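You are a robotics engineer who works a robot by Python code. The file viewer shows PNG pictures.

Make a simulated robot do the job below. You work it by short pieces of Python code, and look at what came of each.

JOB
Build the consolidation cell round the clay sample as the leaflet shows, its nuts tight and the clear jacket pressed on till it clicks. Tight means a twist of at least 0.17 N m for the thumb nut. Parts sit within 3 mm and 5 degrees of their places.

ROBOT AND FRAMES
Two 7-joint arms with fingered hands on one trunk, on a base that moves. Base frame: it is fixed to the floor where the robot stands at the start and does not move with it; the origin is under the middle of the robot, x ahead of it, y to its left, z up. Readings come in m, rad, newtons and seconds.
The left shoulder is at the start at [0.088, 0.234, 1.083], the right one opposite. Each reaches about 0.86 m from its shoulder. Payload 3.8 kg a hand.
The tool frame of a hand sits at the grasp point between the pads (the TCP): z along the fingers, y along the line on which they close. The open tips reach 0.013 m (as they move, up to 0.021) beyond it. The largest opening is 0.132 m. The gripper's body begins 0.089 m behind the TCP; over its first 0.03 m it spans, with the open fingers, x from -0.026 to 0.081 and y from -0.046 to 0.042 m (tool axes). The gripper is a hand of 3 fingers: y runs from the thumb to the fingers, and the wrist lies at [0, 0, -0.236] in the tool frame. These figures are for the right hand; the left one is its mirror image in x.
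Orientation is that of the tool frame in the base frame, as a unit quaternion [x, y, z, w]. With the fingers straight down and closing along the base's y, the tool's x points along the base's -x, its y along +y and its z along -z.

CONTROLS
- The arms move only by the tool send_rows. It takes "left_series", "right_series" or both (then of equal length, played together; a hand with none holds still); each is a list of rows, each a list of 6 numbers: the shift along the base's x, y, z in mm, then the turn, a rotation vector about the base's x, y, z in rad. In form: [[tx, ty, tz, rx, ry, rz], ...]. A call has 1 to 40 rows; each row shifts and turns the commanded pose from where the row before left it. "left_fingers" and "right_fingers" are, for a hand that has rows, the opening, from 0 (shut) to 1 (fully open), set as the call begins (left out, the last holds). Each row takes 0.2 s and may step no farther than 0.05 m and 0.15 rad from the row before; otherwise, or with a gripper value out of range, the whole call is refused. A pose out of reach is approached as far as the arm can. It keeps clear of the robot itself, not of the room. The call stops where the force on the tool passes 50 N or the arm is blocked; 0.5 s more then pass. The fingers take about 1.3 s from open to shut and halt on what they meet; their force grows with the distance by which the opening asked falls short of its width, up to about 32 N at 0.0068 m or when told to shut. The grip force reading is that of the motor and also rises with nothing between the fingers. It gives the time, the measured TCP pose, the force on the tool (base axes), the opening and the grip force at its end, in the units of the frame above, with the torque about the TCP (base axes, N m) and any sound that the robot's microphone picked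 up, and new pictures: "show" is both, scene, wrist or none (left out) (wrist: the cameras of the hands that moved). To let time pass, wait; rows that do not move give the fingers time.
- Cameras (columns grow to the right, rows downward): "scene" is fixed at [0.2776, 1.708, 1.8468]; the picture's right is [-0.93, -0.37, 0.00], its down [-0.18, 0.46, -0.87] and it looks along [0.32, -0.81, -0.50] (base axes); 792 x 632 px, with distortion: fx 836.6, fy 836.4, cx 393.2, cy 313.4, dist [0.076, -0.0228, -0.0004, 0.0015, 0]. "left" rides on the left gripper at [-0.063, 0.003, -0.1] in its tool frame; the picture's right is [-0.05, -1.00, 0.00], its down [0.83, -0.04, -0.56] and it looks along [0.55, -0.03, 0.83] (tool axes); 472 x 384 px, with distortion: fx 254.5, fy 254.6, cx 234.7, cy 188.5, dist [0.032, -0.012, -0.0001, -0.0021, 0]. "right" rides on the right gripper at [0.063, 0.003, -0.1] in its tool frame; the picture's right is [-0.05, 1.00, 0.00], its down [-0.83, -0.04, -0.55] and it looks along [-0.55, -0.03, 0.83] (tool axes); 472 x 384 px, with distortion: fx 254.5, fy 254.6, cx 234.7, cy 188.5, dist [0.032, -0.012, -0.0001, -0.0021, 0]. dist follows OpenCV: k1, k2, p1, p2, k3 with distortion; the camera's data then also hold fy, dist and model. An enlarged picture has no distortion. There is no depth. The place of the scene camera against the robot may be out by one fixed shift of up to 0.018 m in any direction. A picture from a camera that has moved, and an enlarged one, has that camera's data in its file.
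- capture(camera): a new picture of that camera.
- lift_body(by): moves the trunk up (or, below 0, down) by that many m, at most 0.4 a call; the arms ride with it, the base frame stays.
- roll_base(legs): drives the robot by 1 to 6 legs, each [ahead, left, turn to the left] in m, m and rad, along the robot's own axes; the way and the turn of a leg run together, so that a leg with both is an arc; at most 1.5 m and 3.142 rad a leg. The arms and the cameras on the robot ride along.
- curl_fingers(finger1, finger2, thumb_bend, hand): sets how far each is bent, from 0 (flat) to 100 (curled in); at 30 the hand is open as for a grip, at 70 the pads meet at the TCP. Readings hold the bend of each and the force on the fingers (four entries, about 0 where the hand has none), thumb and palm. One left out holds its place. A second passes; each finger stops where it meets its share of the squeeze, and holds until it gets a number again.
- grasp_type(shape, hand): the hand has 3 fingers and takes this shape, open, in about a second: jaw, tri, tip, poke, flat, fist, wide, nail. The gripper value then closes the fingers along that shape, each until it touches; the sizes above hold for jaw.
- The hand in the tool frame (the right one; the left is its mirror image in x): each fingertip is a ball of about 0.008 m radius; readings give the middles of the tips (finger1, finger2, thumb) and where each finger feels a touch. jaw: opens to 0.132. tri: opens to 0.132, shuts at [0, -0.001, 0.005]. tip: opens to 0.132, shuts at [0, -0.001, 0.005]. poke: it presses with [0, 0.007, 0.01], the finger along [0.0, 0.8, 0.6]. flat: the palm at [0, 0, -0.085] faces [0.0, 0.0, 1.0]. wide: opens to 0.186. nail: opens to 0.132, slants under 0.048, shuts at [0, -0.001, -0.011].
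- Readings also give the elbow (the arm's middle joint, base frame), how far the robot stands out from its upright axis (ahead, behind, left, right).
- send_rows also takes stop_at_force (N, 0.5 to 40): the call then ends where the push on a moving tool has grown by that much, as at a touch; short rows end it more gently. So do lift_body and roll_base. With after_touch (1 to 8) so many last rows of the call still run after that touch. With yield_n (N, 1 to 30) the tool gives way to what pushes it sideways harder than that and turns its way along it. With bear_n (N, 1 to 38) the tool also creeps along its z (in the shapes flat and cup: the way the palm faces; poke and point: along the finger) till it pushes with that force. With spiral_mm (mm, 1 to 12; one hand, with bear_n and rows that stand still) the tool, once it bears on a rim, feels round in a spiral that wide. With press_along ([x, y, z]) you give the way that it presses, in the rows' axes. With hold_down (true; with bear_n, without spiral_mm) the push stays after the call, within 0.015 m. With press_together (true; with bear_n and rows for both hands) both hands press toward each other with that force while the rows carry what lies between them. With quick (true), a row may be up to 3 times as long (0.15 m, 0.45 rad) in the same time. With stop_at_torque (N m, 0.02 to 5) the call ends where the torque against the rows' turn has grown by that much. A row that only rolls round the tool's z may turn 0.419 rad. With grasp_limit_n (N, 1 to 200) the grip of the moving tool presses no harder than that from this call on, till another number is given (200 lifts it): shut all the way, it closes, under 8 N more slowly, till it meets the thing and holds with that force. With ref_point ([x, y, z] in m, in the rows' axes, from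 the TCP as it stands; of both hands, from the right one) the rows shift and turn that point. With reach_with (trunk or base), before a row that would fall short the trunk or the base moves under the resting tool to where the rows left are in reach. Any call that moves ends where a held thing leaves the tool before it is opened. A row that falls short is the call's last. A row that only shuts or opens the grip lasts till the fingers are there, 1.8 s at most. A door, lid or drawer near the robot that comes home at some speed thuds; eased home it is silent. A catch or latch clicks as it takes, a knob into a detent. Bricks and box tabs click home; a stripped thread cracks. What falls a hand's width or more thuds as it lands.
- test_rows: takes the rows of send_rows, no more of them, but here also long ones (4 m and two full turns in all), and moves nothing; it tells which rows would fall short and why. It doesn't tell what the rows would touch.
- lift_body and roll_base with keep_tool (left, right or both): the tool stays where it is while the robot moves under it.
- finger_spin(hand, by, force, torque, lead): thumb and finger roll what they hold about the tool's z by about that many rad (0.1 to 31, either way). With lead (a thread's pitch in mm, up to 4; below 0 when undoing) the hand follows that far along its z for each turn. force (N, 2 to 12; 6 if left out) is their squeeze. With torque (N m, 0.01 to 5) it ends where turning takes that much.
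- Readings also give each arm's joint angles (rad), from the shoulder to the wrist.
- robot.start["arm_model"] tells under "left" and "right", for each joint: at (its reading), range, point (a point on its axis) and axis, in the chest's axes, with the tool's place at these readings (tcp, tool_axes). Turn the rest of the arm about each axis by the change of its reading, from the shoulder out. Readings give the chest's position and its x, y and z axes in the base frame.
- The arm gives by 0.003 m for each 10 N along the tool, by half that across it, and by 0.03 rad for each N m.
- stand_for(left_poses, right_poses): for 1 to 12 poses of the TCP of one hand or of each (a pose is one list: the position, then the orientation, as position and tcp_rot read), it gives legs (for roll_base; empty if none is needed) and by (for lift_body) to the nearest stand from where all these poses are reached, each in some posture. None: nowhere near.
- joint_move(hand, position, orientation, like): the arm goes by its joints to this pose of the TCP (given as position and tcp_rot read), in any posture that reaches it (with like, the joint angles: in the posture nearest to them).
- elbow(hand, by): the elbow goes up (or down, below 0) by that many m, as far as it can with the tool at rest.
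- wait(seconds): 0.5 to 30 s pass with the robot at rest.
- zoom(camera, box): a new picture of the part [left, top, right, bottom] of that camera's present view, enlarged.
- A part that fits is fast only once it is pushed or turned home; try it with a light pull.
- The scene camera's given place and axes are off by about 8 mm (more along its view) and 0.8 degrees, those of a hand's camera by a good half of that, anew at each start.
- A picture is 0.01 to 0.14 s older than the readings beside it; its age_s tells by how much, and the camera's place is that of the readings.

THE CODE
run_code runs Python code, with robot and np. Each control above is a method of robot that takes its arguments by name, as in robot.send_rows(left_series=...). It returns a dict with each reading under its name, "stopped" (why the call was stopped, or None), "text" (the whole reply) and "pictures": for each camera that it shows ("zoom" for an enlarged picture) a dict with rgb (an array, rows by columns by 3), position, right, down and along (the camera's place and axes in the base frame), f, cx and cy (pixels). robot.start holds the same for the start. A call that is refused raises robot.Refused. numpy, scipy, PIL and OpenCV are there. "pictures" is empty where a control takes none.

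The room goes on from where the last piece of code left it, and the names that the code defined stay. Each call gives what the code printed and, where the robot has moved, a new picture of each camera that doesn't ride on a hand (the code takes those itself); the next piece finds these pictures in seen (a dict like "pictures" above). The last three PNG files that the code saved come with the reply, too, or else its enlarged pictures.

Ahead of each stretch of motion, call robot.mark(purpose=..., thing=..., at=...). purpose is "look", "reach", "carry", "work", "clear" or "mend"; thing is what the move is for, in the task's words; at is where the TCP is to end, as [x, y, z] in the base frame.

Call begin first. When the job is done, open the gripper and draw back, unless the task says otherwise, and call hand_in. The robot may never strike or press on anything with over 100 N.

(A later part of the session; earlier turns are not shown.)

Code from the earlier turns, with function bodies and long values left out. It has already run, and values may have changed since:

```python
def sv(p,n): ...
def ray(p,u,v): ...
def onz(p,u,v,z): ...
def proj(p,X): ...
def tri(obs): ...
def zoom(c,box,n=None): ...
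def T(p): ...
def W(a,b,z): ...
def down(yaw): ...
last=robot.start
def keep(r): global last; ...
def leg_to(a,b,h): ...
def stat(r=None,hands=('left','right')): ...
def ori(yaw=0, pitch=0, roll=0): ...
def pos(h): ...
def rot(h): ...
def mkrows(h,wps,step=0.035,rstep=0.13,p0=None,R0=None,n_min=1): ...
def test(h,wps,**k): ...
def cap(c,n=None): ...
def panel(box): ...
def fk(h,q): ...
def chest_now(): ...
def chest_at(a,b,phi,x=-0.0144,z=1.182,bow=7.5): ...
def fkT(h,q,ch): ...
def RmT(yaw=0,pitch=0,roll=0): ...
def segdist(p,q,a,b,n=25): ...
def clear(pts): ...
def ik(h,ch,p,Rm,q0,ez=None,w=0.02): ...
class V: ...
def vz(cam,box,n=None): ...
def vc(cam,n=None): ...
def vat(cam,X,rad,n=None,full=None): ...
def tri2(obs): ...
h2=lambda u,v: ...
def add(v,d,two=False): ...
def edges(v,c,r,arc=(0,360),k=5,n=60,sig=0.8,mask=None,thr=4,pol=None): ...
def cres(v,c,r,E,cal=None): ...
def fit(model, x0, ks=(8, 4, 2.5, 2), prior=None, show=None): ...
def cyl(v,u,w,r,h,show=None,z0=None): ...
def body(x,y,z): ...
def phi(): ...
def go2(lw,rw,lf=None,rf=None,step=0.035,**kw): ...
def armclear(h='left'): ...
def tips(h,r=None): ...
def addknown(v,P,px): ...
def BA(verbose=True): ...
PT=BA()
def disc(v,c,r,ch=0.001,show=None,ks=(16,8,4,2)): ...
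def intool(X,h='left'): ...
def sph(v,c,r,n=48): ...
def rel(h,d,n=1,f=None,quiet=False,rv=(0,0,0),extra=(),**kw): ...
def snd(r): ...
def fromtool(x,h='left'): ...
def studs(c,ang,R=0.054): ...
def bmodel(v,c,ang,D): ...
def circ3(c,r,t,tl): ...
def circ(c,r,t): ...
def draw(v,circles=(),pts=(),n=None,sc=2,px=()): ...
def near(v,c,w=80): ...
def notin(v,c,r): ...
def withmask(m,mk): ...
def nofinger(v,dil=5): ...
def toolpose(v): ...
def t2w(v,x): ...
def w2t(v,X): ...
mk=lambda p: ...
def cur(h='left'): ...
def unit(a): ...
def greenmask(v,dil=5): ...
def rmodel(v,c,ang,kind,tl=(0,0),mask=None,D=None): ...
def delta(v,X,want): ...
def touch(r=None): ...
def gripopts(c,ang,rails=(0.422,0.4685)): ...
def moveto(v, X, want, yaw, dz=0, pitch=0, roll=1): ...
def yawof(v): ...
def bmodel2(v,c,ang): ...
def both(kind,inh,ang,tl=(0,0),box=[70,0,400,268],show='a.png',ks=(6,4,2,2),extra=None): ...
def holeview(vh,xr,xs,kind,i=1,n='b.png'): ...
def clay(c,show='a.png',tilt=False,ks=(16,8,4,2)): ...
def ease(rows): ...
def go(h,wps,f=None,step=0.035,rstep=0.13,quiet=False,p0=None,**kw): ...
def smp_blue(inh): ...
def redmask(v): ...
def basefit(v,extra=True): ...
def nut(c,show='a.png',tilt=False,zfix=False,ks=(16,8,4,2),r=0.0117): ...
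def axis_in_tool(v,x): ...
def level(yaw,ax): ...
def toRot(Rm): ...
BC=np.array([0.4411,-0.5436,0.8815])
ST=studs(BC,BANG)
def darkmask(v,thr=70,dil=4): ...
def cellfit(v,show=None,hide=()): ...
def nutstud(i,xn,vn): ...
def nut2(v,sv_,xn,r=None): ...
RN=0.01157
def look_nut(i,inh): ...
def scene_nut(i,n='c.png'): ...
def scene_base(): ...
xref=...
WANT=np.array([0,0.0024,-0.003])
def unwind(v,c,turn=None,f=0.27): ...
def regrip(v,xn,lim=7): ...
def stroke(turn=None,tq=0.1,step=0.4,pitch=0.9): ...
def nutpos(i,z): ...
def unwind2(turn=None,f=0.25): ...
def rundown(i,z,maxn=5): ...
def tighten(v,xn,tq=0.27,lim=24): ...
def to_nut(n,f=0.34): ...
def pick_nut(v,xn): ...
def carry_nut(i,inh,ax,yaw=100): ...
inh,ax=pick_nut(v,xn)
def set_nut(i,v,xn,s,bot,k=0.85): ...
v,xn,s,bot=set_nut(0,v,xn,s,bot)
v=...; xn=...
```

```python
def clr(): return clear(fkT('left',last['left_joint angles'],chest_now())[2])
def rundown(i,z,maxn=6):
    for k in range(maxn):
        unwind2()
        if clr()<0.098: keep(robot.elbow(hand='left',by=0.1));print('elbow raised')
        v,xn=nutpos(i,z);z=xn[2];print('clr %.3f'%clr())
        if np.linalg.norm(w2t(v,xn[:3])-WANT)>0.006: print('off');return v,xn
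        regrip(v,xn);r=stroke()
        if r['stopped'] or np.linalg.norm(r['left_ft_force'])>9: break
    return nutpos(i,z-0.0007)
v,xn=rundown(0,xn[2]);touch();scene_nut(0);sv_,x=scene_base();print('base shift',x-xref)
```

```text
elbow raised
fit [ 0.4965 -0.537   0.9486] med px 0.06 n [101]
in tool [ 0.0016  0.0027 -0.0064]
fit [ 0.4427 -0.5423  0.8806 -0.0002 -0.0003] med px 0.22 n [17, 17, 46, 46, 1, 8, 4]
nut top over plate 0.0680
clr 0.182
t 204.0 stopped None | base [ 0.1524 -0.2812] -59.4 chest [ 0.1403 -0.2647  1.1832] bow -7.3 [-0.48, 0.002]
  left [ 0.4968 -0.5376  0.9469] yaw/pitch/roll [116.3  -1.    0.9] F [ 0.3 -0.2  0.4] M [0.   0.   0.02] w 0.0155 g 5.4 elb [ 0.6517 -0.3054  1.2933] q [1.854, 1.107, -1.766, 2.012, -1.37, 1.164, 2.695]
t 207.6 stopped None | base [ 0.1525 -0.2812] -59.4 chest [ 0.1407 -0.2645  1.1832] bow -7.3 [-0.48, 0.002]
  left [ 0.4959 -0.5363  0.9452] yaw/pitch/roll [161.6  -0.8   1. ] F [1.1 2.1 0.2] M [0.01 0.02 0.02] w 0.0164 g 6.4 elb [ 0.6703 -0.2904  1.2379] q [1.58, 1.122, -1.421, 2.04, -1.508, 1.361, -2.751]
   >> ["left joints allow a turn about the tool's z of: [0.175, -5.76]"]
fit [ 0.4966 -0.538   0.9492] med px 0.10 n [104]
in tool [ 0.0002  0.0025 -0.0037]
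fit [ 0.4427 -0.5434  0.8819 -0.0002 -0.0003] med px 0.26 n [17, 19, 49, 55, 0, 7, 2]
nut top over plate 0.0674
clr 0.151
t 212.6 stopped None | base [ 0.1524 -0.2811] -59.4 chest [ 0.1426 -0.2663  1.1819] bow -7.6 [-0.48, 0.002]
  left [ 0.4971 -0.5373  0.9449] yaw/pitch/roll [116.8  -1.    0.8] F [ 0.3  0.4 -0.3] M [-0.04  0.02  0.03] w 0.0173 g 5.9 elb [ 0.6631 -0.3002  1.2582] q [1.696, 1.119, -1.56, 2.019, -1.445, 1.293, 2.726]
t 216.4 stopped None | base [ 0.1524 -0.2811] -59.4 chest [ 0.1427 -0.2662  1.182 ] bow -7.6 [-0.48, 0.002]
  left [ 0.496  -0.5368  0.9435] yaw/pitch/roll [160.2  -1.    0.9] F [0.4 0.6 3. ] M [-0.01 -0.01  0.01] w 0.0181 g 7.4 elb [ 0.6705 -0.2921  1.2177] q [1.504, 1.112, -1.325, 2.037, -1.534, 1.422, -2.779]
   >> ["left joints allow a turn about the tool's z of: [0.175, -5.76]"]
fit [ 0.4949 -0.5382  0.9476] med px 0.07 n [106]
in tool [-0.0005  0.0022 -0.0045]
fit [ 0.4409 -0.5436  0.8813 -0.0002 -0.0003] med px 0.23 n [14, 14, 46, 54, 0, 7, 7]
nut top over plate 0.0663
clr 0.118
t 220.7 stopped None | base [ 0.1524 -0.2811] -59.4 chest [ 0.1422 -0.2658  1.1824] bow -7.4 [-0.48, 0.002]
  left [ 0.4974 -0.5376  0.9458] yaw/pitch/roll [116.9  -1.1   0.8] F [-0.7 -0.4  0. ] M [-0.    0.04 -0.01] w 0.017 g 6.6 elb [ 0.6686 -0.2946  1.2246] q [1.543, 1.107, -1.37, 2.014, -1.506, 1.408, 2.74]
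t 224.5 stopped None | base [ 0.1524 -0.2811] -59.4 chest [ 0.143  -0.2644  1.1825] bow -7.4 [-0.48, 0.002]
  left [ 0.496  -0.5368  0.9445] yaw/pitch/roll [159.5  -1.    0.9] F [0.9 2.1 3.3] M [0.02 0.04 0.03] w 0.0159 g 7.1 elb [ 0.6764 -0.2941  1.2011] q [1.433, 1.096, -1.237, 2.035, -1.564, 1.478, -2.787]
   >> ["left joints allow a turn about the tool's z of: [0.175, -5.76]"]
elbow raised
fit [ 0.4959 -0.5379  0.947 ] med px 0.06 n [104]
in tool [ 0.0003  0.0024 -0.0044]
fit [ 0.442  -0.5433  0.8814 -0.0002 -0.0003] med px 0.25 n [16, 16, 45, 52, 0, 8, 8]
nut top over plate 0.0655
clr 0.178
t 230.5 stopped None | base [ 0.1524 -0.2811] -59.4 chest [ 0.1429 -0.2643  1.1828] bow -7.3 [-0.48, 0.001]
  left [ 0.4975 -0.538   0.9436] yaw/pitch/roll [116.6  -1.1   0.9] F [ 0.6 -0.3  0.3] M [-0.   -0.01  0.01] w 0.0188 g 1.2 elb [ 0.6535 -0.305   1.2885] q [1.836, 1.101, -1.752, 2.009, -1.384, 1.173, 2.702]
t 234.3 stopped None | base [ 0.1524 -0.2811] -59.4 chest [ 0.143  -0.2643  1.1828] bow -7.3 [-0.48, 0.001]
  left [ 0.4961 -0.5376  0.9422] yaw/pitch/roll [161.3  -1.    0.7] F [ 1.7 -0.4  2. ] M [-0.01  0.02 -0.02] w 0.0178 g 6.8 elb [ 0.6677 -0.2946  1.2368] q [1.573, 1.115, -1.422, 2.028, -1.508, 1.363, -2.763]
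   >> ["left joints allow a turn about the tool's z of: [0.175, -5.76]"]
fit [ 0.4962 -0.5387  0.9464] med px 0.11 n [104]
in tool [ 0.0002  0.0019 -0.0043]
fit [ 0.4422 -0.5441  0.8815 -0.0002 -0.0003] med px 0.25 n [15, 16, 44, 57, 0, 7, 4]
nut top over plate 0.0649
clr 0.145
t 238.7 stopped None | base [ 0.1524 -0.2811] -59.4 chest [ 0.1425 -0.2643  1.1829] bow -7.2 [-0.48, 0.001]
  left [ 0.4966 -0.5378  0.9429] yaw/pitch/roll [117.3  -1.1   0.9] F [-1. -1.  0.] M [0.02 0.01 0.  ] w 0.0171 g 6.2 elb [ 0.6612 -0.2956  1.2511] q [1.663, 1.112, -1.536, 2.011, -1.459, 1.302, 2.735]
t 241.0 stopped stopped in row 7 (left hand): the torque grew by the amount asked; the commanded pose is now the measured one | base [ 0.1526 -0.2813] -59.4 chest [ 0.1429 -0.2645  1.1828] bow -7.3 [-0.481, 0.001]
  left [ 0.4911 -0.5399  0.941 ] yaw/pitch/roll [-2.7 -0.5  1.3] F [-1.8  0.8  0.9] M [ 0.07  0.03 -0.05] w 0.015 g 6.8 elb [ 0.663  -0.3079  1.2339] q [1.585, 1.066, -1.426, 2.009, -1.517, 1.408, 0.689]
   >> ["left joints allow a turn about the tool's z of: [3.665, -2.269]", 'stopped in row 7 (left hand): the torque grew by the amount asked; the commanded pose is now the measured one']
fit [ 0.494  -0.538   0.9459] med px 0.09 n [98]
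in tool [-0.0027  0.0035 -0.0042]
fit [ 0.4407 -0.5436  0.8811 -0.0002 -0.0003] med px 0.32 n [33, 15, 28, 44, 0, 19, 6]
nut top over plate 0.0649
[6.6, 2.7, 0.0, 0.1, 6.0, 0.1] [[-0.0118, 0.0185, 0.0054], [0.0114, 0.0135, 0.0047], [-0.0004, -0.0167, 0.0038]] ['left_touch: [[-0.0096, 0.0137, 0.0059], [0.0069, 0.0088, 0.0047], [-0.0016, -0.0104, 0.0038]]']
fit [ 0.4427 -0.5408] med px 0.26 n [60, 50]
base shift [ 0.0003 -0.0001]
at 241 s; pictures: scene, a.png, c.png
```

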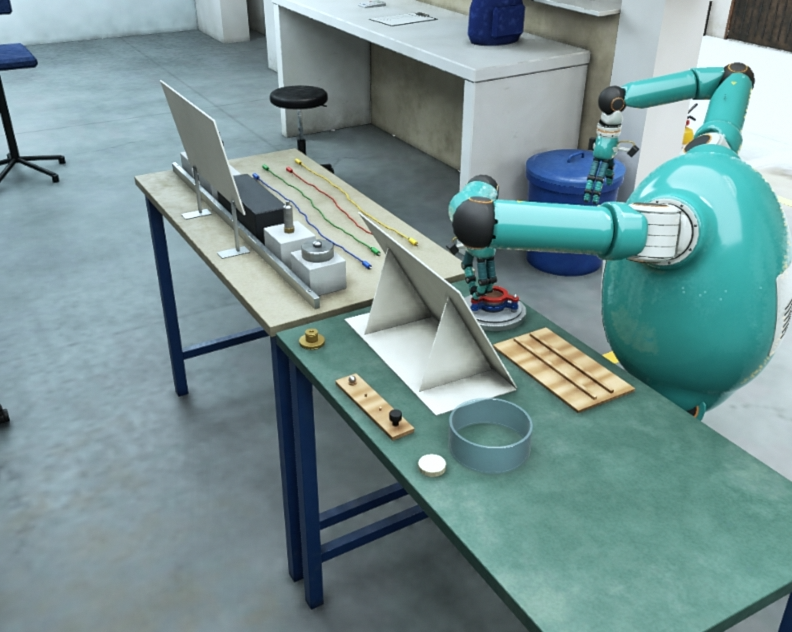

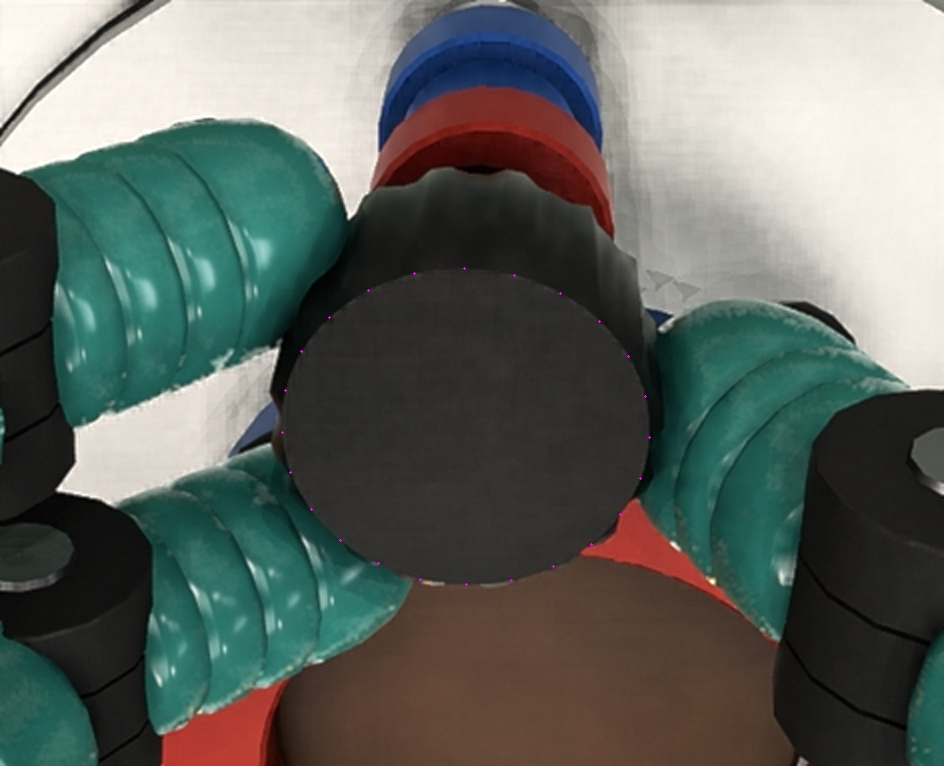

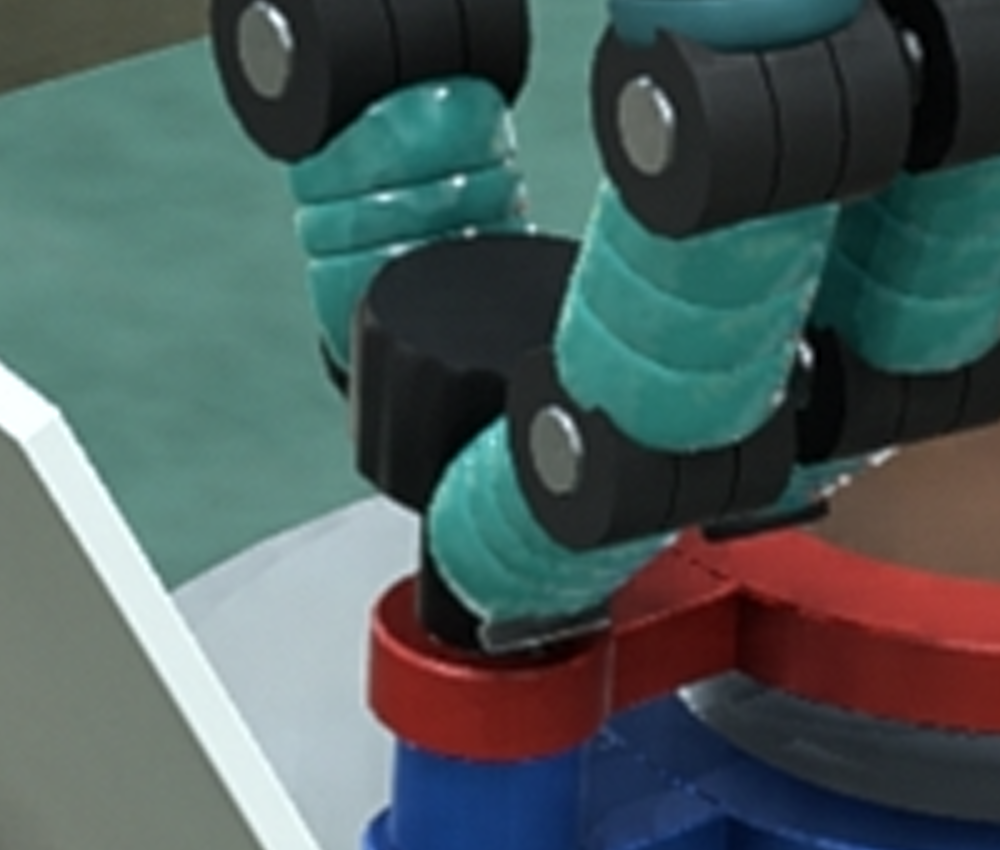

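```python
def confirm():
    ref=toolpose(vc('left'))[1]@WANT
    r=keep(robot.send_rows(left_series=[[0,0,0,0,0,-0.035]]*2+[[0.]*6]*2,ref_point=list(W(*ref))));stat(r,('left',));snd(r)
va,vb=tighten(v,xn)
if last['stopped']: confirm()
sv_,x=scene_base();print('base shift',x-xref)
```

```text
t 243.1 stopped None | base [ 0.1524 -0.2811] -59.4 chest [ 0.1428 -0.2646  1.1829] bow -7.3 [-0.481, 0.001]
  left [ 0.4933 -0.5404  0.9421] yaw/pitch/roll [-2.4 -0.7  1.3] F [ 0.4 -1.7  0.6] M [0.04 0.   0.01] w 0.016 g 23.8 elb [ 0.6654 -0.3047  1.235 ] q [1.583, 1.073, -1.426, 2.007, -1.518, 1.407, 0.686]
[9.9, 7.1, 0.0, 0.0, 18.3, 0.0] [[-0.0123, 0.0165, 0.0045], [0.0125, 0.0163, 0.0047], [-0.0004, -0.0158, 0.0048]] ['left_touch: [[-0.0084, 0.0124, 0.0052], [0.0077, 0.0127, 0.0041], [-0.0009, -0.0096, 0.0045]]']
t 248.2 stopped stopped in row 16 (left hand): the torque grew by the amount asked; the commanded pose is now the measured one | base [ 0.1524 -0.2811] -59.4 chest [ 0.1417 -0.2644  1.1826] bow -7.2 [-0.481, 0.001]
  left [ 0.4943 -0.5399  0.942 ] yaw/pitch/roll [-32.4  -0.8   1.2] F [-0.5  1.1 -0.1] M [0.04 0.02 0.24] w 0.0156 g 24.2 elb [ 0.6628 -0.3093  1.2346] q [1.585, 1.073, -1.431, 2.019, -1.532, 1.401, 0.178]
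   >> ["left joints allow a turn about the tool's z of: [3.142, -2.793]", 'stopped in row 16 (left hand): the torque grew by the amount asked; the commanded pose is now the measured one']
[11.3, 15.0, 0.1, 0.1, 22.3, 0.0] [[-0.0123, 0.0165, 0.0045], [0.0119, 0.0149, 0.0036], [-0.0004, -0.0158, 0.0048]] ['left_touch: [[-0.0086, 0.0117, 0.0045], [0.0093, 0.0114, 0.0036], [0.0007, -0.0099, 0.0044]]']
t 249.0 stopped None | base [ 0.1524 -0.2811] -59.4 chest [ 0.1417 -0.2644  1.1825] bow -7.2 [-0.481, 0.001]
  left [ 0.4941 -0.5398  0.9419] yaw/pitch/roll [-36.3  -0.7   1.3] F [-0.5  0.2  0.6] M [0.   0.   0.33] w 0.0156 g 23.7 elb [ 0.6616 -0.308   1.2304] q [1.585, 1.072, -1.428, 2.019, -1.534, 1.405, 0.113]
   >> ["left joints allow a turn about the tool's z of: [2.967, -2.793]"]
fit [ 0.4427 -0.5408] med px 0.26 n [60, 50]
base shift [ 0.0003 -0.0001]
at 249 s; pictures: scene, b.png
```

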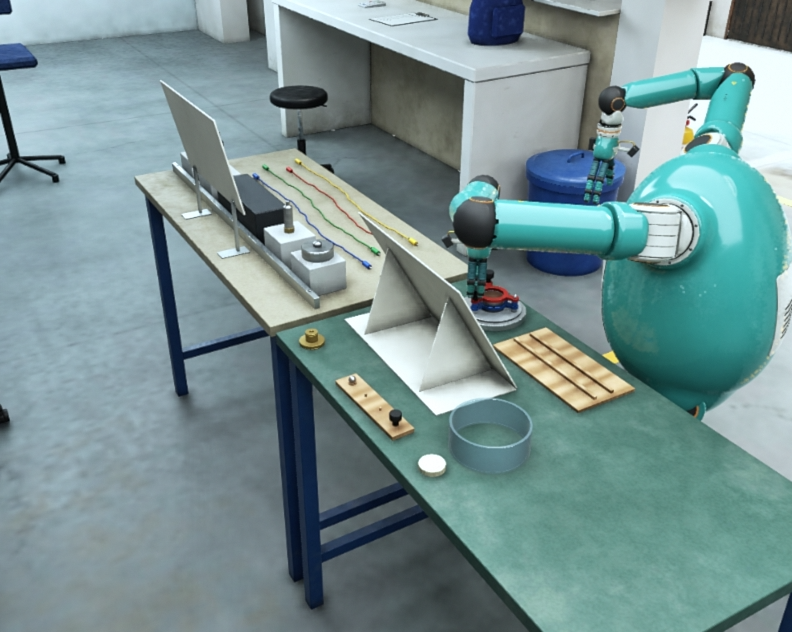

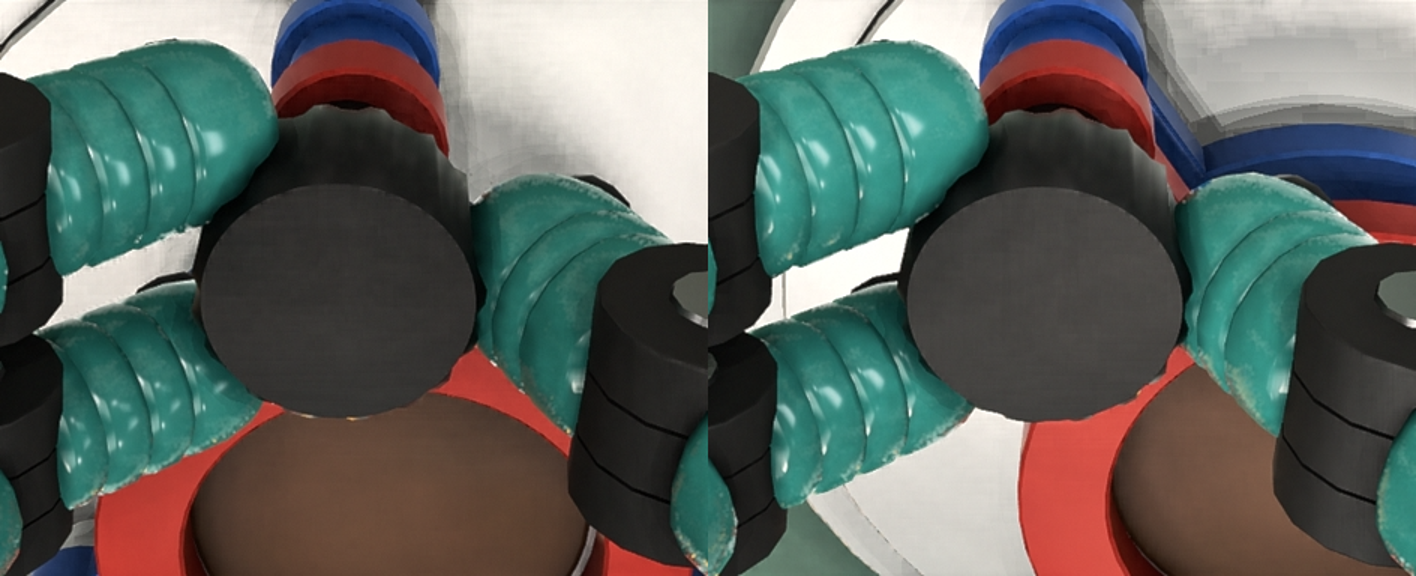

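```python
v,xn=to_nut(PT['n3'])
assert np.linalg.norm(xn[:2]-PT['n3'][:2])<0.005
inh,ax=pick_nut(v,xn);print(inh,ax)
if np.linalg.norm(inh-WANT)<0.003 and last['left_finger forces'][4]>4:
    carry_nut(1,inh,ax,yaw=85);touch();armclear()
    v,xn,s,bot=look_nut(1,inh)
```

```text
every row is in reach 26
t 256.3 stopped None | base [ 0.1524 -0.2811] -59.4 chest [ 0.1416 -0.2644  1.1827] bow -7.1 [-0.481, 0.001]
  left [ 0.8576 -0.2686  0.9324] yaw/pitch/roll [-60.    0.    0.2] F [0.1 1.2 0.5] M [-0.02 -0.01 -0.01] w 0.0445 g 0.0 elb [ 0.6621 -0.0676  1.2692] q [1.311, 1.831, -1.602, 1.482, -1.23, 1.185, -1.717]
   >> ["left joints allow a turn about the tool's z of: [1.222, -4.712]"]
arm clearance 0.113
fit [ 0.8569 -0.2686  0.8983] med px 0.07 n [98]
in tool [ 0.0008 -0.0015  0.0341]
fit [ 0.8562 -0.2681  0.8979] med px 0.10 n [106]
in tool [-0.0005  0.0029 -0.0036]
arm clearance 0.095
t 259.4 stopped None | base [ 0.1524 -0.2811] -59.4 chest [ 0.1415 -0.2642  1.1827] bow -7.1 [-0.481, 0.001]
  left [ 0.8546 -0.27    0.895 ] yaw/pitch/roll [-60.    0.    0.2] F [-0.3 -0.3  0. ] M [-0.01  0.   -0.01] w 0.0174 g 7.1 elb [ 0.6663 -0.0755  1.2602] q [1.246, 1.791, -1.623, 1.482, -1.229, 1.089, -1.705]
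t 260.9 stopped None | base [ 0.1524 -0.2811] -59.4 chest [ 0.1416 -0.2643  1.1827] bow -7.1 [-0.481, 0.001]
  left [ 0.854  -0.2704  0.9192] yaw/pitch/roll [-60.    0.    0.2] F [0.2 0.1 0.2] M [ 0.01 -0.   -0.01] w 0.0172 g 7.5 elb [ 0.6625 -0.0688  1.2692] q [1.274, 1.824, -1.592, 1.499, -1.236, 1.152, -1.7]
[3.3, 2.7, 0.0, 0.0, 6.2, 0.0] [[-0.0124, 0.0176, 0.0053], [0.012, 0.0177, 0.0045], [-0.0004, -0.0171, 0.0042]] ['left_touch: [[-0.0073, 0.0117, 0.0048], [0.0085, 0.0121, 0.0051], [-0.0004, -0.0096, 0.0044]]']
fit [ 0.856  -0.2666  0.9215 -0.0276 -0.001 ] med px 0.07 n [95]
in tool [ 0.0006  0.0035 -0.0027]
[ 0.0006  0.0035 -0.0027] [-0.0135  0.0297 -0.9995]
every row is in reach 26
t 266.9 stopped None | base [ 0.1525 -0.2812] -59.4 chest [ 0.1425 -0.2663  1.1822] bow -7.5 [-0.481, 0.001]
  left [ 0.4135 -0.4991  0.9608] yaw/pitch/roll [84.9 -0.8  1.7] F [ 0.3 -0.4 -0.4] M [-0.   -0.04 -0.01] w 0.0167 g 7.3 elb [ 0.6504 -0.3226  1.2604] q [1.726, 1.037, -1.492, 2.243, -1.456, 1.321, 2.494]
   >> ["left joints allow a turn about the tool's z of: [5.411, -0.524]"]
[3.4, 2.8, 0.1, 0.0, 6.1, 0.0] [[-0.0124, 0.0176, 0.0053], [0.012, 0.0177, 0.0045], [-0.0001, -0.016, 0.0037]] ['left_touch: [[-0.0084, 0.0116, 0.0053], [0.0078, 0.0119, 0.005], [0.0004, -0.0094, 0.0041]]']
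arm clearance 0.160
fit [ 0.4111 -0.4986  0.9635  0.0044 -0.001 ] med px 0.08 n [95]
in tool [ 0.0006  0.0033 -0.0027]
fit [ 0.4416 -0.5431  0.882  -0.0002 -0.0003] med px 0.32 n [29, 32, 42, 28, 8, 7, 9]
stud [ 0.41   -0.4994  0.9283] bottom [ 0.4112 -0.4987  0.9355] offset [-0.0013 -0.0007 -0.0072] tilt [ 0.2509 -0.0566]
at 267 s; pictures: scene, b.png, a.png, c.png
```

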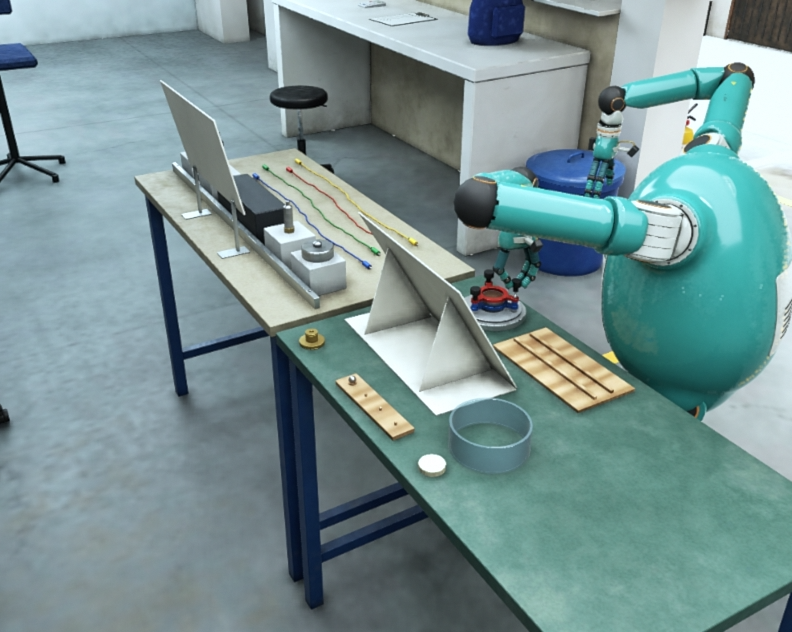

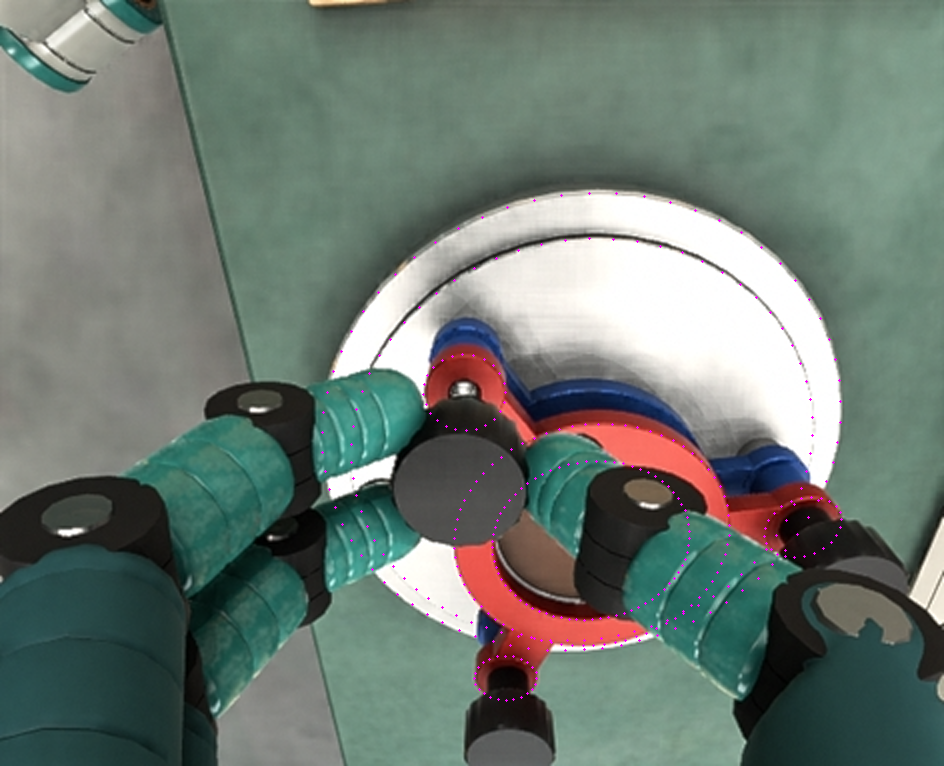

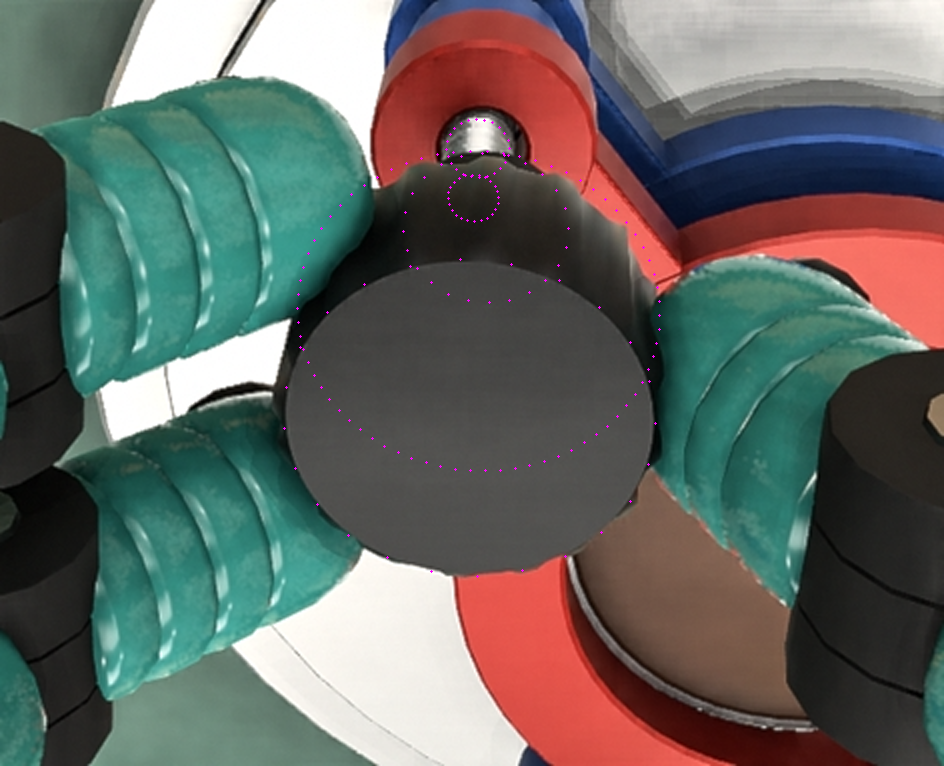

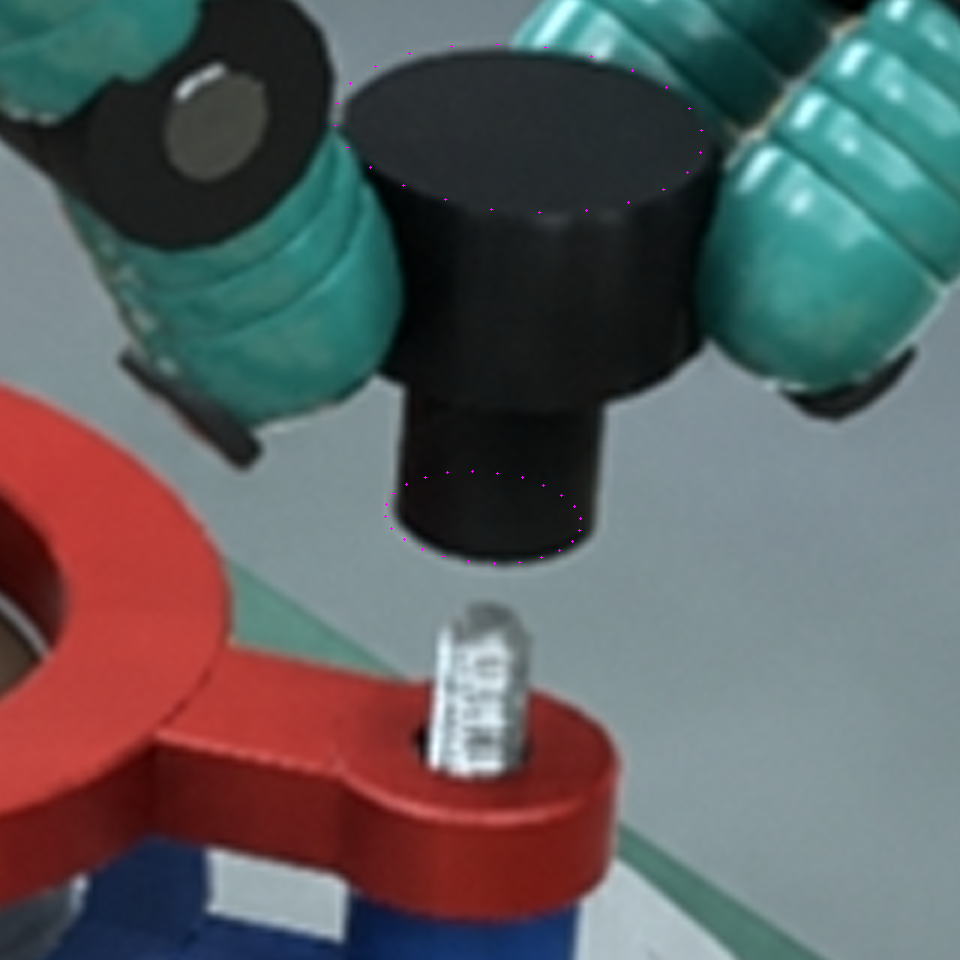

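```python
v,xn,s,bot=set_nut(1,v,xn,s,bot)
if (s-bot)[2]>0.0045:
    robot.mark(purpose='work',thing='thumb nut',at=list(W(*pos('left'))))
    r=stroke();touch();v,xn=nutpos(1,xn[2]-0.0007)
    if not r['stopped']:
        v,xn=rundown(1,xn[2]);touch();scene_nut(1);sv_,x=scene_base();print('base shift',x-xref)
```

```text
t 269.5 stopped stopped in row 7 (left hand): the force on the tool changed by as much as was asked; the commanded pose now lies on the row's line, as far along as the tool got | base [ 0.1524 -0.2811] -59.4 chest [ 0.1423 -0.2663  1.1822] bow -7.5 [-0.48, 0.002]
  left [ 0.4123 -0.5013  0.9463] yaw/pitch/roll [84.9 -0.7  1.5] F [ 0.8 -0.2 -0.4] M [0.01 0.01 0.02] w 0.0172 g 7.3 elb [ 0.6503 -0.3299  1.2547] q [1.702, 1.018, -1.508, 2.238, -1.494, 1.307, 2.505]
   >> ["left joints allow a turn about the tool's z of: [5.411, -0.524]", "stopped in row 7 (left hand): the force on the tool changed by as much as was asked; the commanded pose now lies on the row's line, as far along as the tool got"]
fit [ 0.4091 -0.4994  0.9504 -0.0013 -0.0006] med px 0.08 n [98]
in tool [ 0.0007  0.0031 -0.0029]
fit [ 0.4405 -0.5427  0.8818 -0.     -0.0003] med px 0.26 n [35, 34, 42, 27, 9, 4, 14]
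stud [ 0.4088 -0.499   0.9282] bottom [ 0.4091 -0.4994  0.9224] offset [-0.0002  0.0004  0.0058] tilt [-0.0759 -0.0351]
t 273.2 stopped None | base [ 0.1524 -0.2811] -59.4 chest [ 0.1423 -0.2661  1.1822] bow -7.5 [-0.48, 0.002]
  left [ 0.4118 -0.4969  0.9466] yaw/pitch/roll [140.9  -0.5   1.8] F [ 1.4 -0.6  3.3] M [-0.02 -0.    0.01] w 0.0174 g 7.1 elb [ 0.6592 -0.3235  1.2212] q [1.56, 1.018, -1.351, 2.274, -1.571, 1.407, -2.77]
   >> ["left joints allow a turn about the tool's z of: [0.175, -5.76]"]
[4.0, 3.8, 0.0, 0.0, 7.4, 0.0] [[-0.0124, 0.0176, 0.0053], [0.0118, 0.0161, 0.0058], [0.0001, -0.0167, 0.004]] ['left_touch: [[-0.0078, 0.0127, 0.0042], [0.0079, 0.0115, 0.005], [0.0001, -0.0096, 0.0042]]']
fit [ 0.411 -0.499  0.95 ] med px 0.06 n [100]
in tool [ 0.0007  0.0032 -0.0033]
fit [ 0.4424 -0.5425  0.8824 -0.0002 -0.0003] med px 0.29 n [33, 33, 35, 42, 10, 3, 0]
nut top over plate 0.0676
fit [ 0.4102 -0.5005  0.9488] med px 0.09 n [104]
in tool [ 0.0006  0.0027 -0.004 ]
fit [ 0.4417 -0.5439  0.881  -0.0002 -0.0003] med px 0.27 n [35, 31, 39, 46, 0, 1, 12]
nut top over plate 0.0678
clr 0.122
t 277.4 stopped None | base [ 0.1524 -0.2811] -59.4 chest [ 0.1422 -0.2665  1.182 ] bow -7.5 [-0.48, 0.002]
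  left [ 0.4114 -0.5008  0.9464] yaw/pitch/roll [97.  -0.7  1.6] F [-1.1  0.8 -0.2] M [-0.01  0.   -0.02] w 0.0153 g 5.0 elb [ 0.6558 -0.3262  1.2223] q [1.574, 1.007, -1.358, 2.246, -1.538, 1.414, 2.73]
t 281.2 stopped None | base [ 0.1524 -0.2811] -59.4 chest [ 0.1425 -0.2661  1.182 ] bow -7.5 [-0.48, 0.002]
  left [ 0.4107 -0.4985  0.9446] yaw/pitch/roll [140.3  -0.6   1.7] F [0.9 1.5 2.9] M [ 0.01 -0.07  0.  ] w 0.0159 g 6.8 elb [ 0.6598 -0.3248  1.2037] q [1.497, 1.0, -1.278, 2.269, -1.588, 1.466, -2.78]
   >> ["left joints allow a turn about the tool's z of: [0.175, -5.76]"]
fit [ 0.4102 -0.5012  0.9482] med px 0.08 n [97]
in tool [ 0.0002  0.0021 -0.0032]
fit [ 0.4417 -0.5445  0.8812 -0.0001 -0.0003] med px 0.28 n [36, 30, 38, 44, 0, 1, 13]
nut top over plate 0.0670
clr 0.098
t 285.5 stopped None | base [ 0.1524 -0.2811] -59.4 chest [ 0.1426 -0.2662  1.1822] bow -7.5 [-0.48, 0.002]
  left [ 0.4112 -0.4998  0.945 ] yaw/pitch/roll [97.  -0.8  1.5] F [ 0.4  1.  -0.1] M [ 0.03 -0.01  0.02] w 0.0166 g 7.1 elb [ 0.6581 -0.3258  1.1909] q [1.452, 0.977, -1.227, 2.239, -1.578, 1.518, 2.728]
t 289.4 stopped None | base [ 0.1524 -0.2813] -59.4 chest [ 0.1424 -0.2662  1.1823] bow -7.4 [-0.48, 0.002]
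  left [ 0.4118 -0.4978  0.9444] yaw/pitch/roll [140.2  -0.7   1.7] F [1.3 1.1 0.1] M [-0.   -0.01  0.03] w 0.0171 g 7.1 elb [ 0.6619 -0.3195  1.1897] q [1.442, 0.99, -1.223, 2.267, -1.606, 1.506, -2.787]
   >> ["left joints allow a turn about the tool's z of: [0.175, -5.76]"]
elbow raised
fit [ 0.4102 -0.4993  0.9466] med px 0.07 n [108]
in tool [ 0.0004  0.0028 -0.0051]
fit [ 0.4416 -0.5426  0.8804  0.     -0.0003] med px 0.33 n [34, 32, 40, 46, 0, 1, 13]
nut top over plate 0.0662
clr 0.163
t 294.9 stopped None | base [ 0.1524 -0.2811] -59.4 chest [ 0.1423 -0.2666  1.182 ] bow -7.6 [-0.48, 0.002]
  left [ 0.4099 -0.5012  0.9453] yaw/pitch/roll [97.5 -0.6  1.6] F [-0.3 -0.5  1. ] M [ 0.01 -0.    0.01] w 0.0157 g 4.9 elb [ 0.6481 -0.3316  1.2649] q [1.752, 1.018, -1.573, 2.243, -1.494, 1.253, 2.731]
t 298.7 stopped None | base [ 0.1524 -0.2811] -59.4 chest [ 0.1427 -0.2665  1.182 ] bow -7.6 [-0.48, 0.002]
  left [ 0.4118 -0.4992  0.9419] yaw/pitch/roll [140.8  -0.8   1.5] F [2.9 0.6 0.6] M [ 0.03 -0.02  0.02] w 0.017 g 6.5 elb [ 0.6592 -0.3277  1.2254] q [1.59, 1.018, -1.395, 2.264, -1.564, 1.375, -2.779]
   >> ["left joints allow a turn about the tool's z of: [0.175, -5.76]"]
fit [ 0.4107 -0.5009  0.9473] med px 0.12 n [107]
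in tool [ 0.0003  0.0018 -0.0044]
fit [ 0.4421 -0.5441  0.8818  0.0001 -0.0003] med px 0.32 n [37, 29, 39, 46, 0, 0, 14]
nut top over plate 0.0654
clr 0.127
t 302.9 stopped None | base [ 0.1524 -0.2811] -59.4 chest [ 0.1422 -0.2663  1.1821] bow -7.5 [-0.48, 0.002]
  left [ 0.4123 -0.4985  0.9422] yaw/pitch/roll [97.4 -0.9  1.8] F [ 0.9 -0.5  1. ] M [0.02 0.03 0.01] w 0.0158 g 4.7 elb [ 0.6581 -0.3252  1.2284] q [1.59, 1.009, -1.395, 2.239, -1.539, 1.382, 2.728]
t 306.7 stopped None | base [ 0.1524 -0.2811] -59.4 chest [ 0.1426 -0.266   1.1821] bow -7.5 [-0.48, 0.002]
  left [ 0.4119 -0.4989  0.941 ] yaw/pitch/roll [140.9  -0.5   1.8] F [1.4 2.1 0.6] M [ 0.04 -0.02  0.04] w 0.0167 g 7.2 elb [ 0.6603 -0.3208  1.208 ] q [1.511, 1.005, -1.312, 2.269, -1.595, 1.436, -2.772]
   >> ["left joints allow a turn about the tool's z of: [0.175, -5.76]"]
fit [ 0.4104 -0.5002  0.9447] med px 0.10 n [105]
in tool [-0.0008  0.0033 -0.0058]
fit [ 0.4418 -0.5436  0.8802  0.0001 -0.0003] med px 0.32 n [36, 30, 42, 48, 0, 0, 13]
nut top over plate 0.0645
clr 0.099
t 311.1 stopped None | base [ 0.1524 -0.2811] -59.4 chest [ 0.1411 -0.2659  1.1825] bow -7.3 [-0.48, 0.002]
  left [ 0.4109 -0.5011  0.9425] yaw/pitch/roll [97.4 -0.9  1.6] F [-1.  -0.5 -0.2] M [-0.   -0.01 -0.05] w 0.0191 g 0.9 elb [ 0.6588 -0.3261  1.194 ] q [1.466, 0.977, -1.25, 2.238, -1.576, 1.499, 2.733]
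t 313.4 stopped stopped in row 7 (left hand): the torque grew by the amount asked; the commanded pose is now the measured one | base [ 0.1525 -0.2812] -59.4 chest [ 0.1412 -0.2655  1.1825] bow -7.3 [-0.48, 0.001]
  left [ 0.4053 -0.4997  0.9424] yaw/pitch/roll [-41.1  -0.3   2. ] F [-0.3  3.2  0.2] M [ 0.05  0.   -0.02] w 0.018 g 6.5 elb [ 0.6506 -0.3406  1.1894] q [1.471, 0.92, -1.25, 2.238, -1.604, 1.567, 0.372]
   >> ["left joints allow a turn about the tool's z of: [3.316, -2.618]", 'stopped in row 7 (left hand): the torque grew by the amount asked; the commanded pose is now the measured one']
fit [ 0.4097 -0.4989  0.9457] med px 0.07 n [85]
in tool [-0.0022  0.0031 -0.004 ]
fit [ 0.4419 -0.5427  0.8815  0.0004 -0.0009] med px 0.24 n [32, 31, 34, 53, 0, 3, 5]
nut top over plate 0.0642
[7.0, 4.3, 0.0, 0.0, 4.6, 0.0] [[-0.0118, 0.0171, 0.0056], [0.0119, 0.0134, 0.0042], [-0.0002, -0.0168, 0.003]] ['left_touch: [[-0.0085, 0.0128, 0.006], [0.0067, 0.0103, 0.0049], [-0.0025, -0.0103, 0.004]]']
fit [ 0.4426 -0.5409] med px 0.28 n [60, 51]
base shift [ 0.0002 -0.0001]
at 313 s; pictures: scene, b.png, a.png, c.png
```

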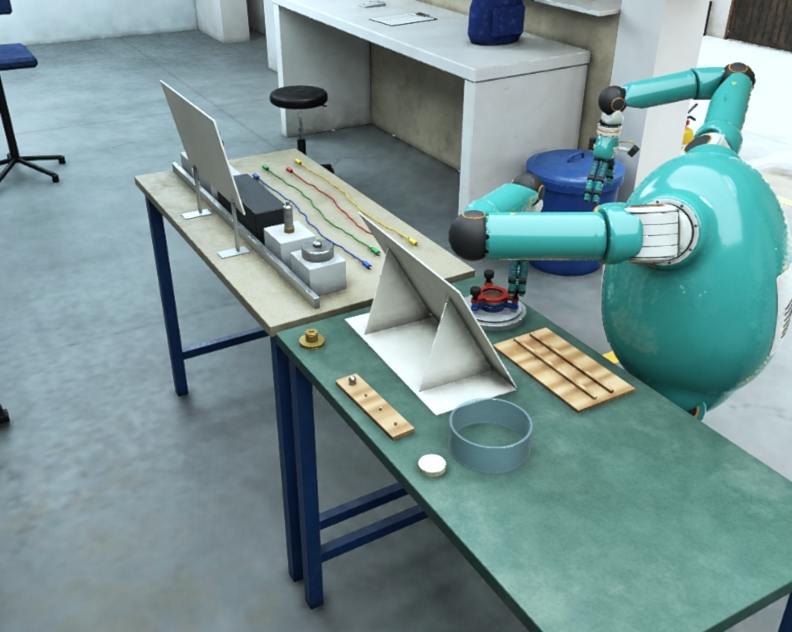

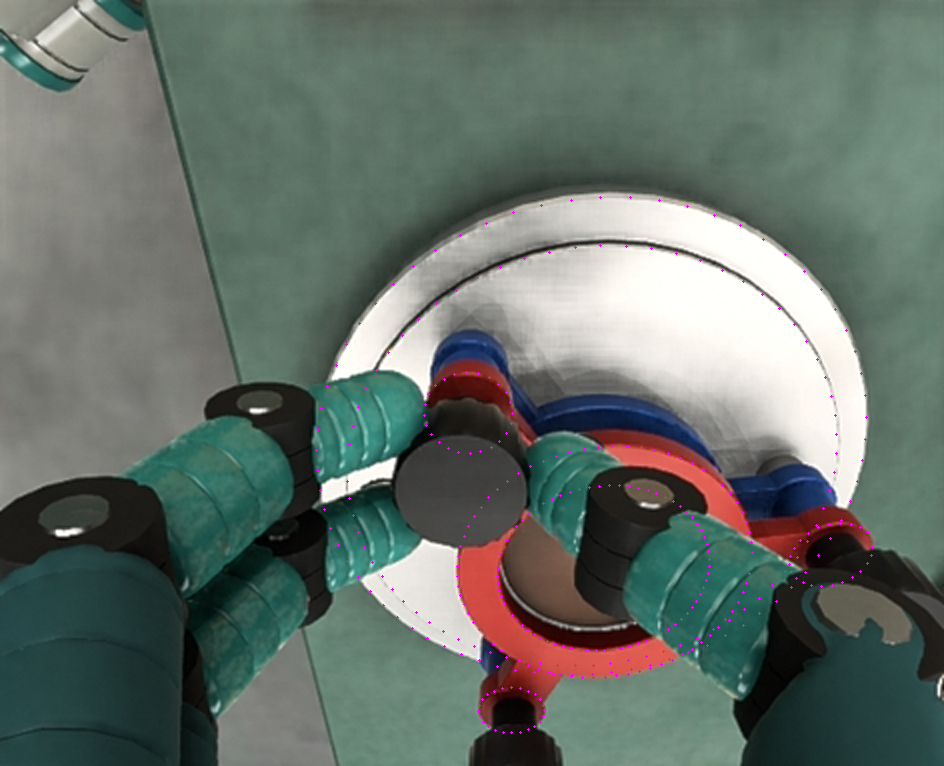

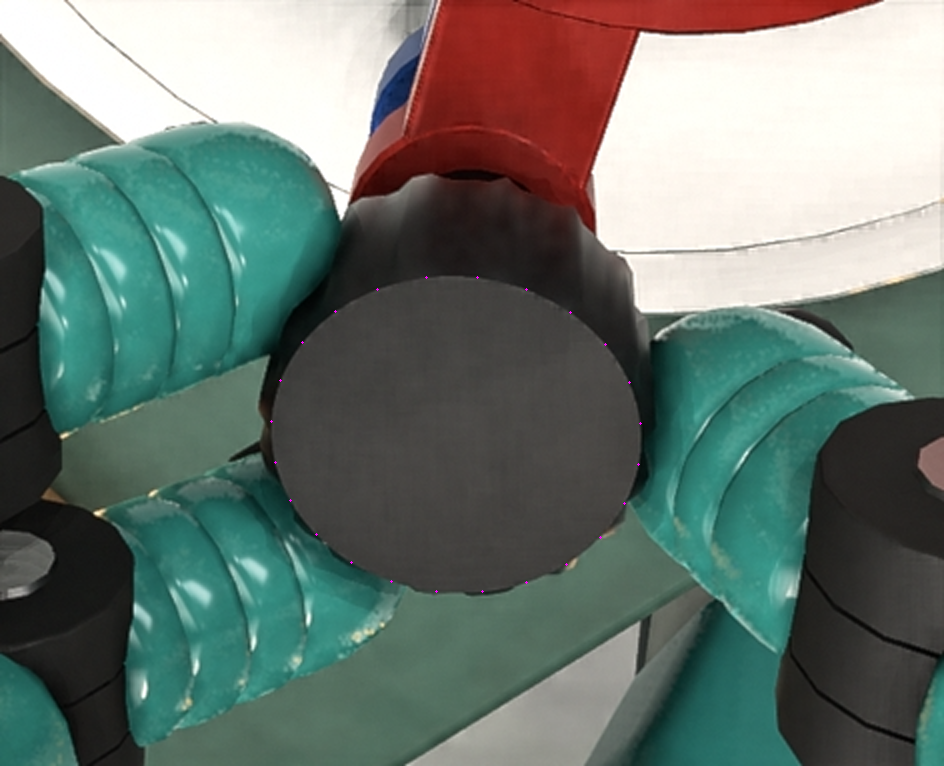

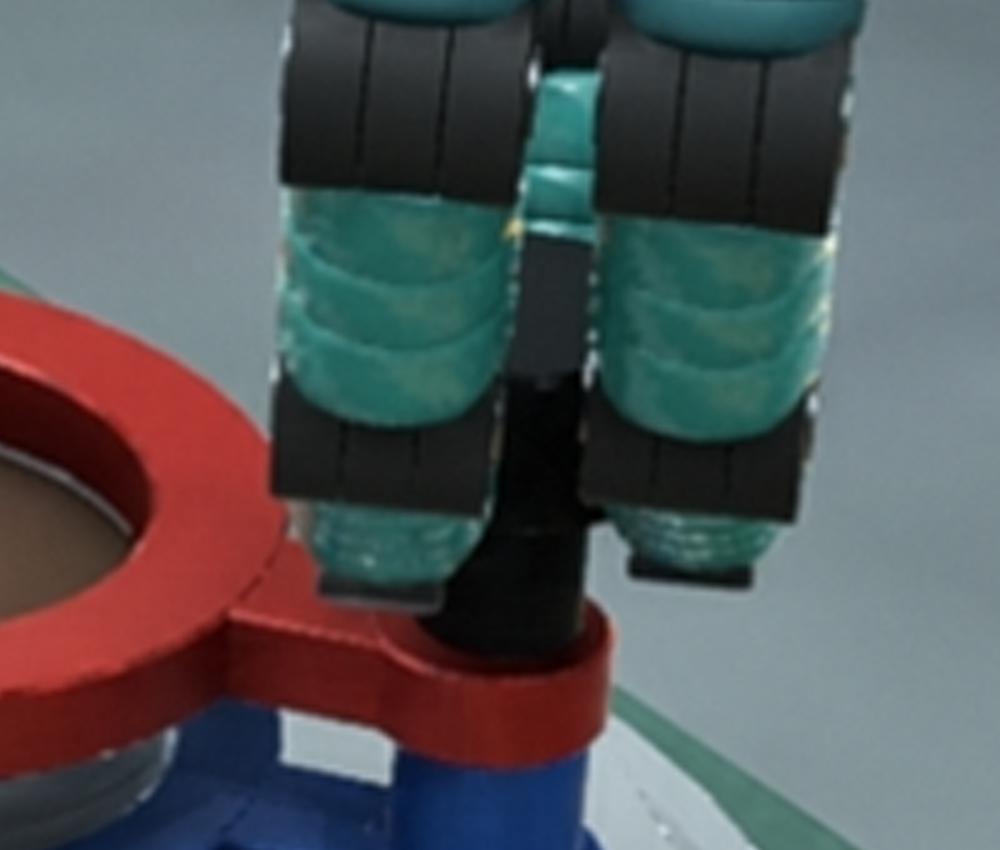

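```python
import inspect
va,vb=tighten(v,xn)
if last['stopped']: confirm()
```

```text
t 315.4 stopped None | base [ 0.1524 -0.2811] -59.4 chest [ 0.1411 -0.2659  1.1825] bow -7.3 [-0.48, 0.001]
  left [ 0.408  -0.5011  0.9435] yaw/pitch/roll [-40.8  -0.3   1.9] F [ 0.7 -0.1  0.9] M [-0.02 -0.01 -0.02] w 0.0179 g 16.7 elb [ 0.6504 -0.3383  1.1895] q [1.47, 0.923, -1.248, 2.229, -1.604, 1.567, 0.367]
[7.9, 6.6, 0.0, 0.0, 13.7, 0.0] [[-0.0128, 0.0158, 0.0045], [0.012, 0.0154, 0.0052], [0.0001, -0.0166, 0.0033]] ['left_touch: [[-0.0084, 0.0117, 0.0053], [0.0077, 0.0117, 0.0044], [0.0001, -0.0097, 0.0046]]']
t 322.1 stopped stopped in row 22 (left hand): the torque grew by the amount asked; the commanded pose is now the measured one | base [ 0.1524 -0.2811] -59.4 chest [ 0.1411 -0.266   1.1825] bow -7.3 [-0.48, 0.001]
  left [ 0.4071 -0.4992  0.9422] yaw/pitch/roll [-82.2  -0.2   2.2] F [-0.5 -0.2  0.1] M [ 0.01 -0.04  0.22] w 0.0175 g 24.4 elb [ 0.6515 -0.3395  1.1928] q [1.471, 0.925, -1.251, 2.255, -1.627, 1.567, -0.332]
   >> ["left joints allow a turn about the tool's z of: [2.618, -3.316]", 'stopped in row 22 (left hand): the torque grew by the amount asked; the commanded pose is now the measured one']
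[12.4, 15.2, 0.0, 0.0, 21.3, 0.1] [[-0.0128, 0.0158, 0.0045], [0.0118, 0.015, 0.0044], [0.0001, -0.0166, 0.0033]] ['left_touch: [[-0.0083, 0.012, 0.0056], [0.0079, 0.0117, 0.0035], [-0.0006, -0.0106, 0.0038]]']
t 322.9 stopped None | base [ 0.1524 -0.2811] -59.4 chest [ 0.1411 -0.2659  1.1825] bow -7.3 [-0.48, 0.001]
  left [ 0.4071 -0.4991  0.9422] yaw/pitch/roll [-86.1  -0.1   2.2] F [-0.3  0.  -0.6] M [ 0.01 -0.03  0.28] w 0.0174 g 24.3 elb [ 0.6515 -0.3395  1.1928] q [1.473, 0.925, -1.253, 2.257, -1.63, 1.567, -0.394]
   >> ["left joints allow a turn about the tool's z of: [2.443, -3.491]"]
at 323 s; pictures: scene, b.png
```

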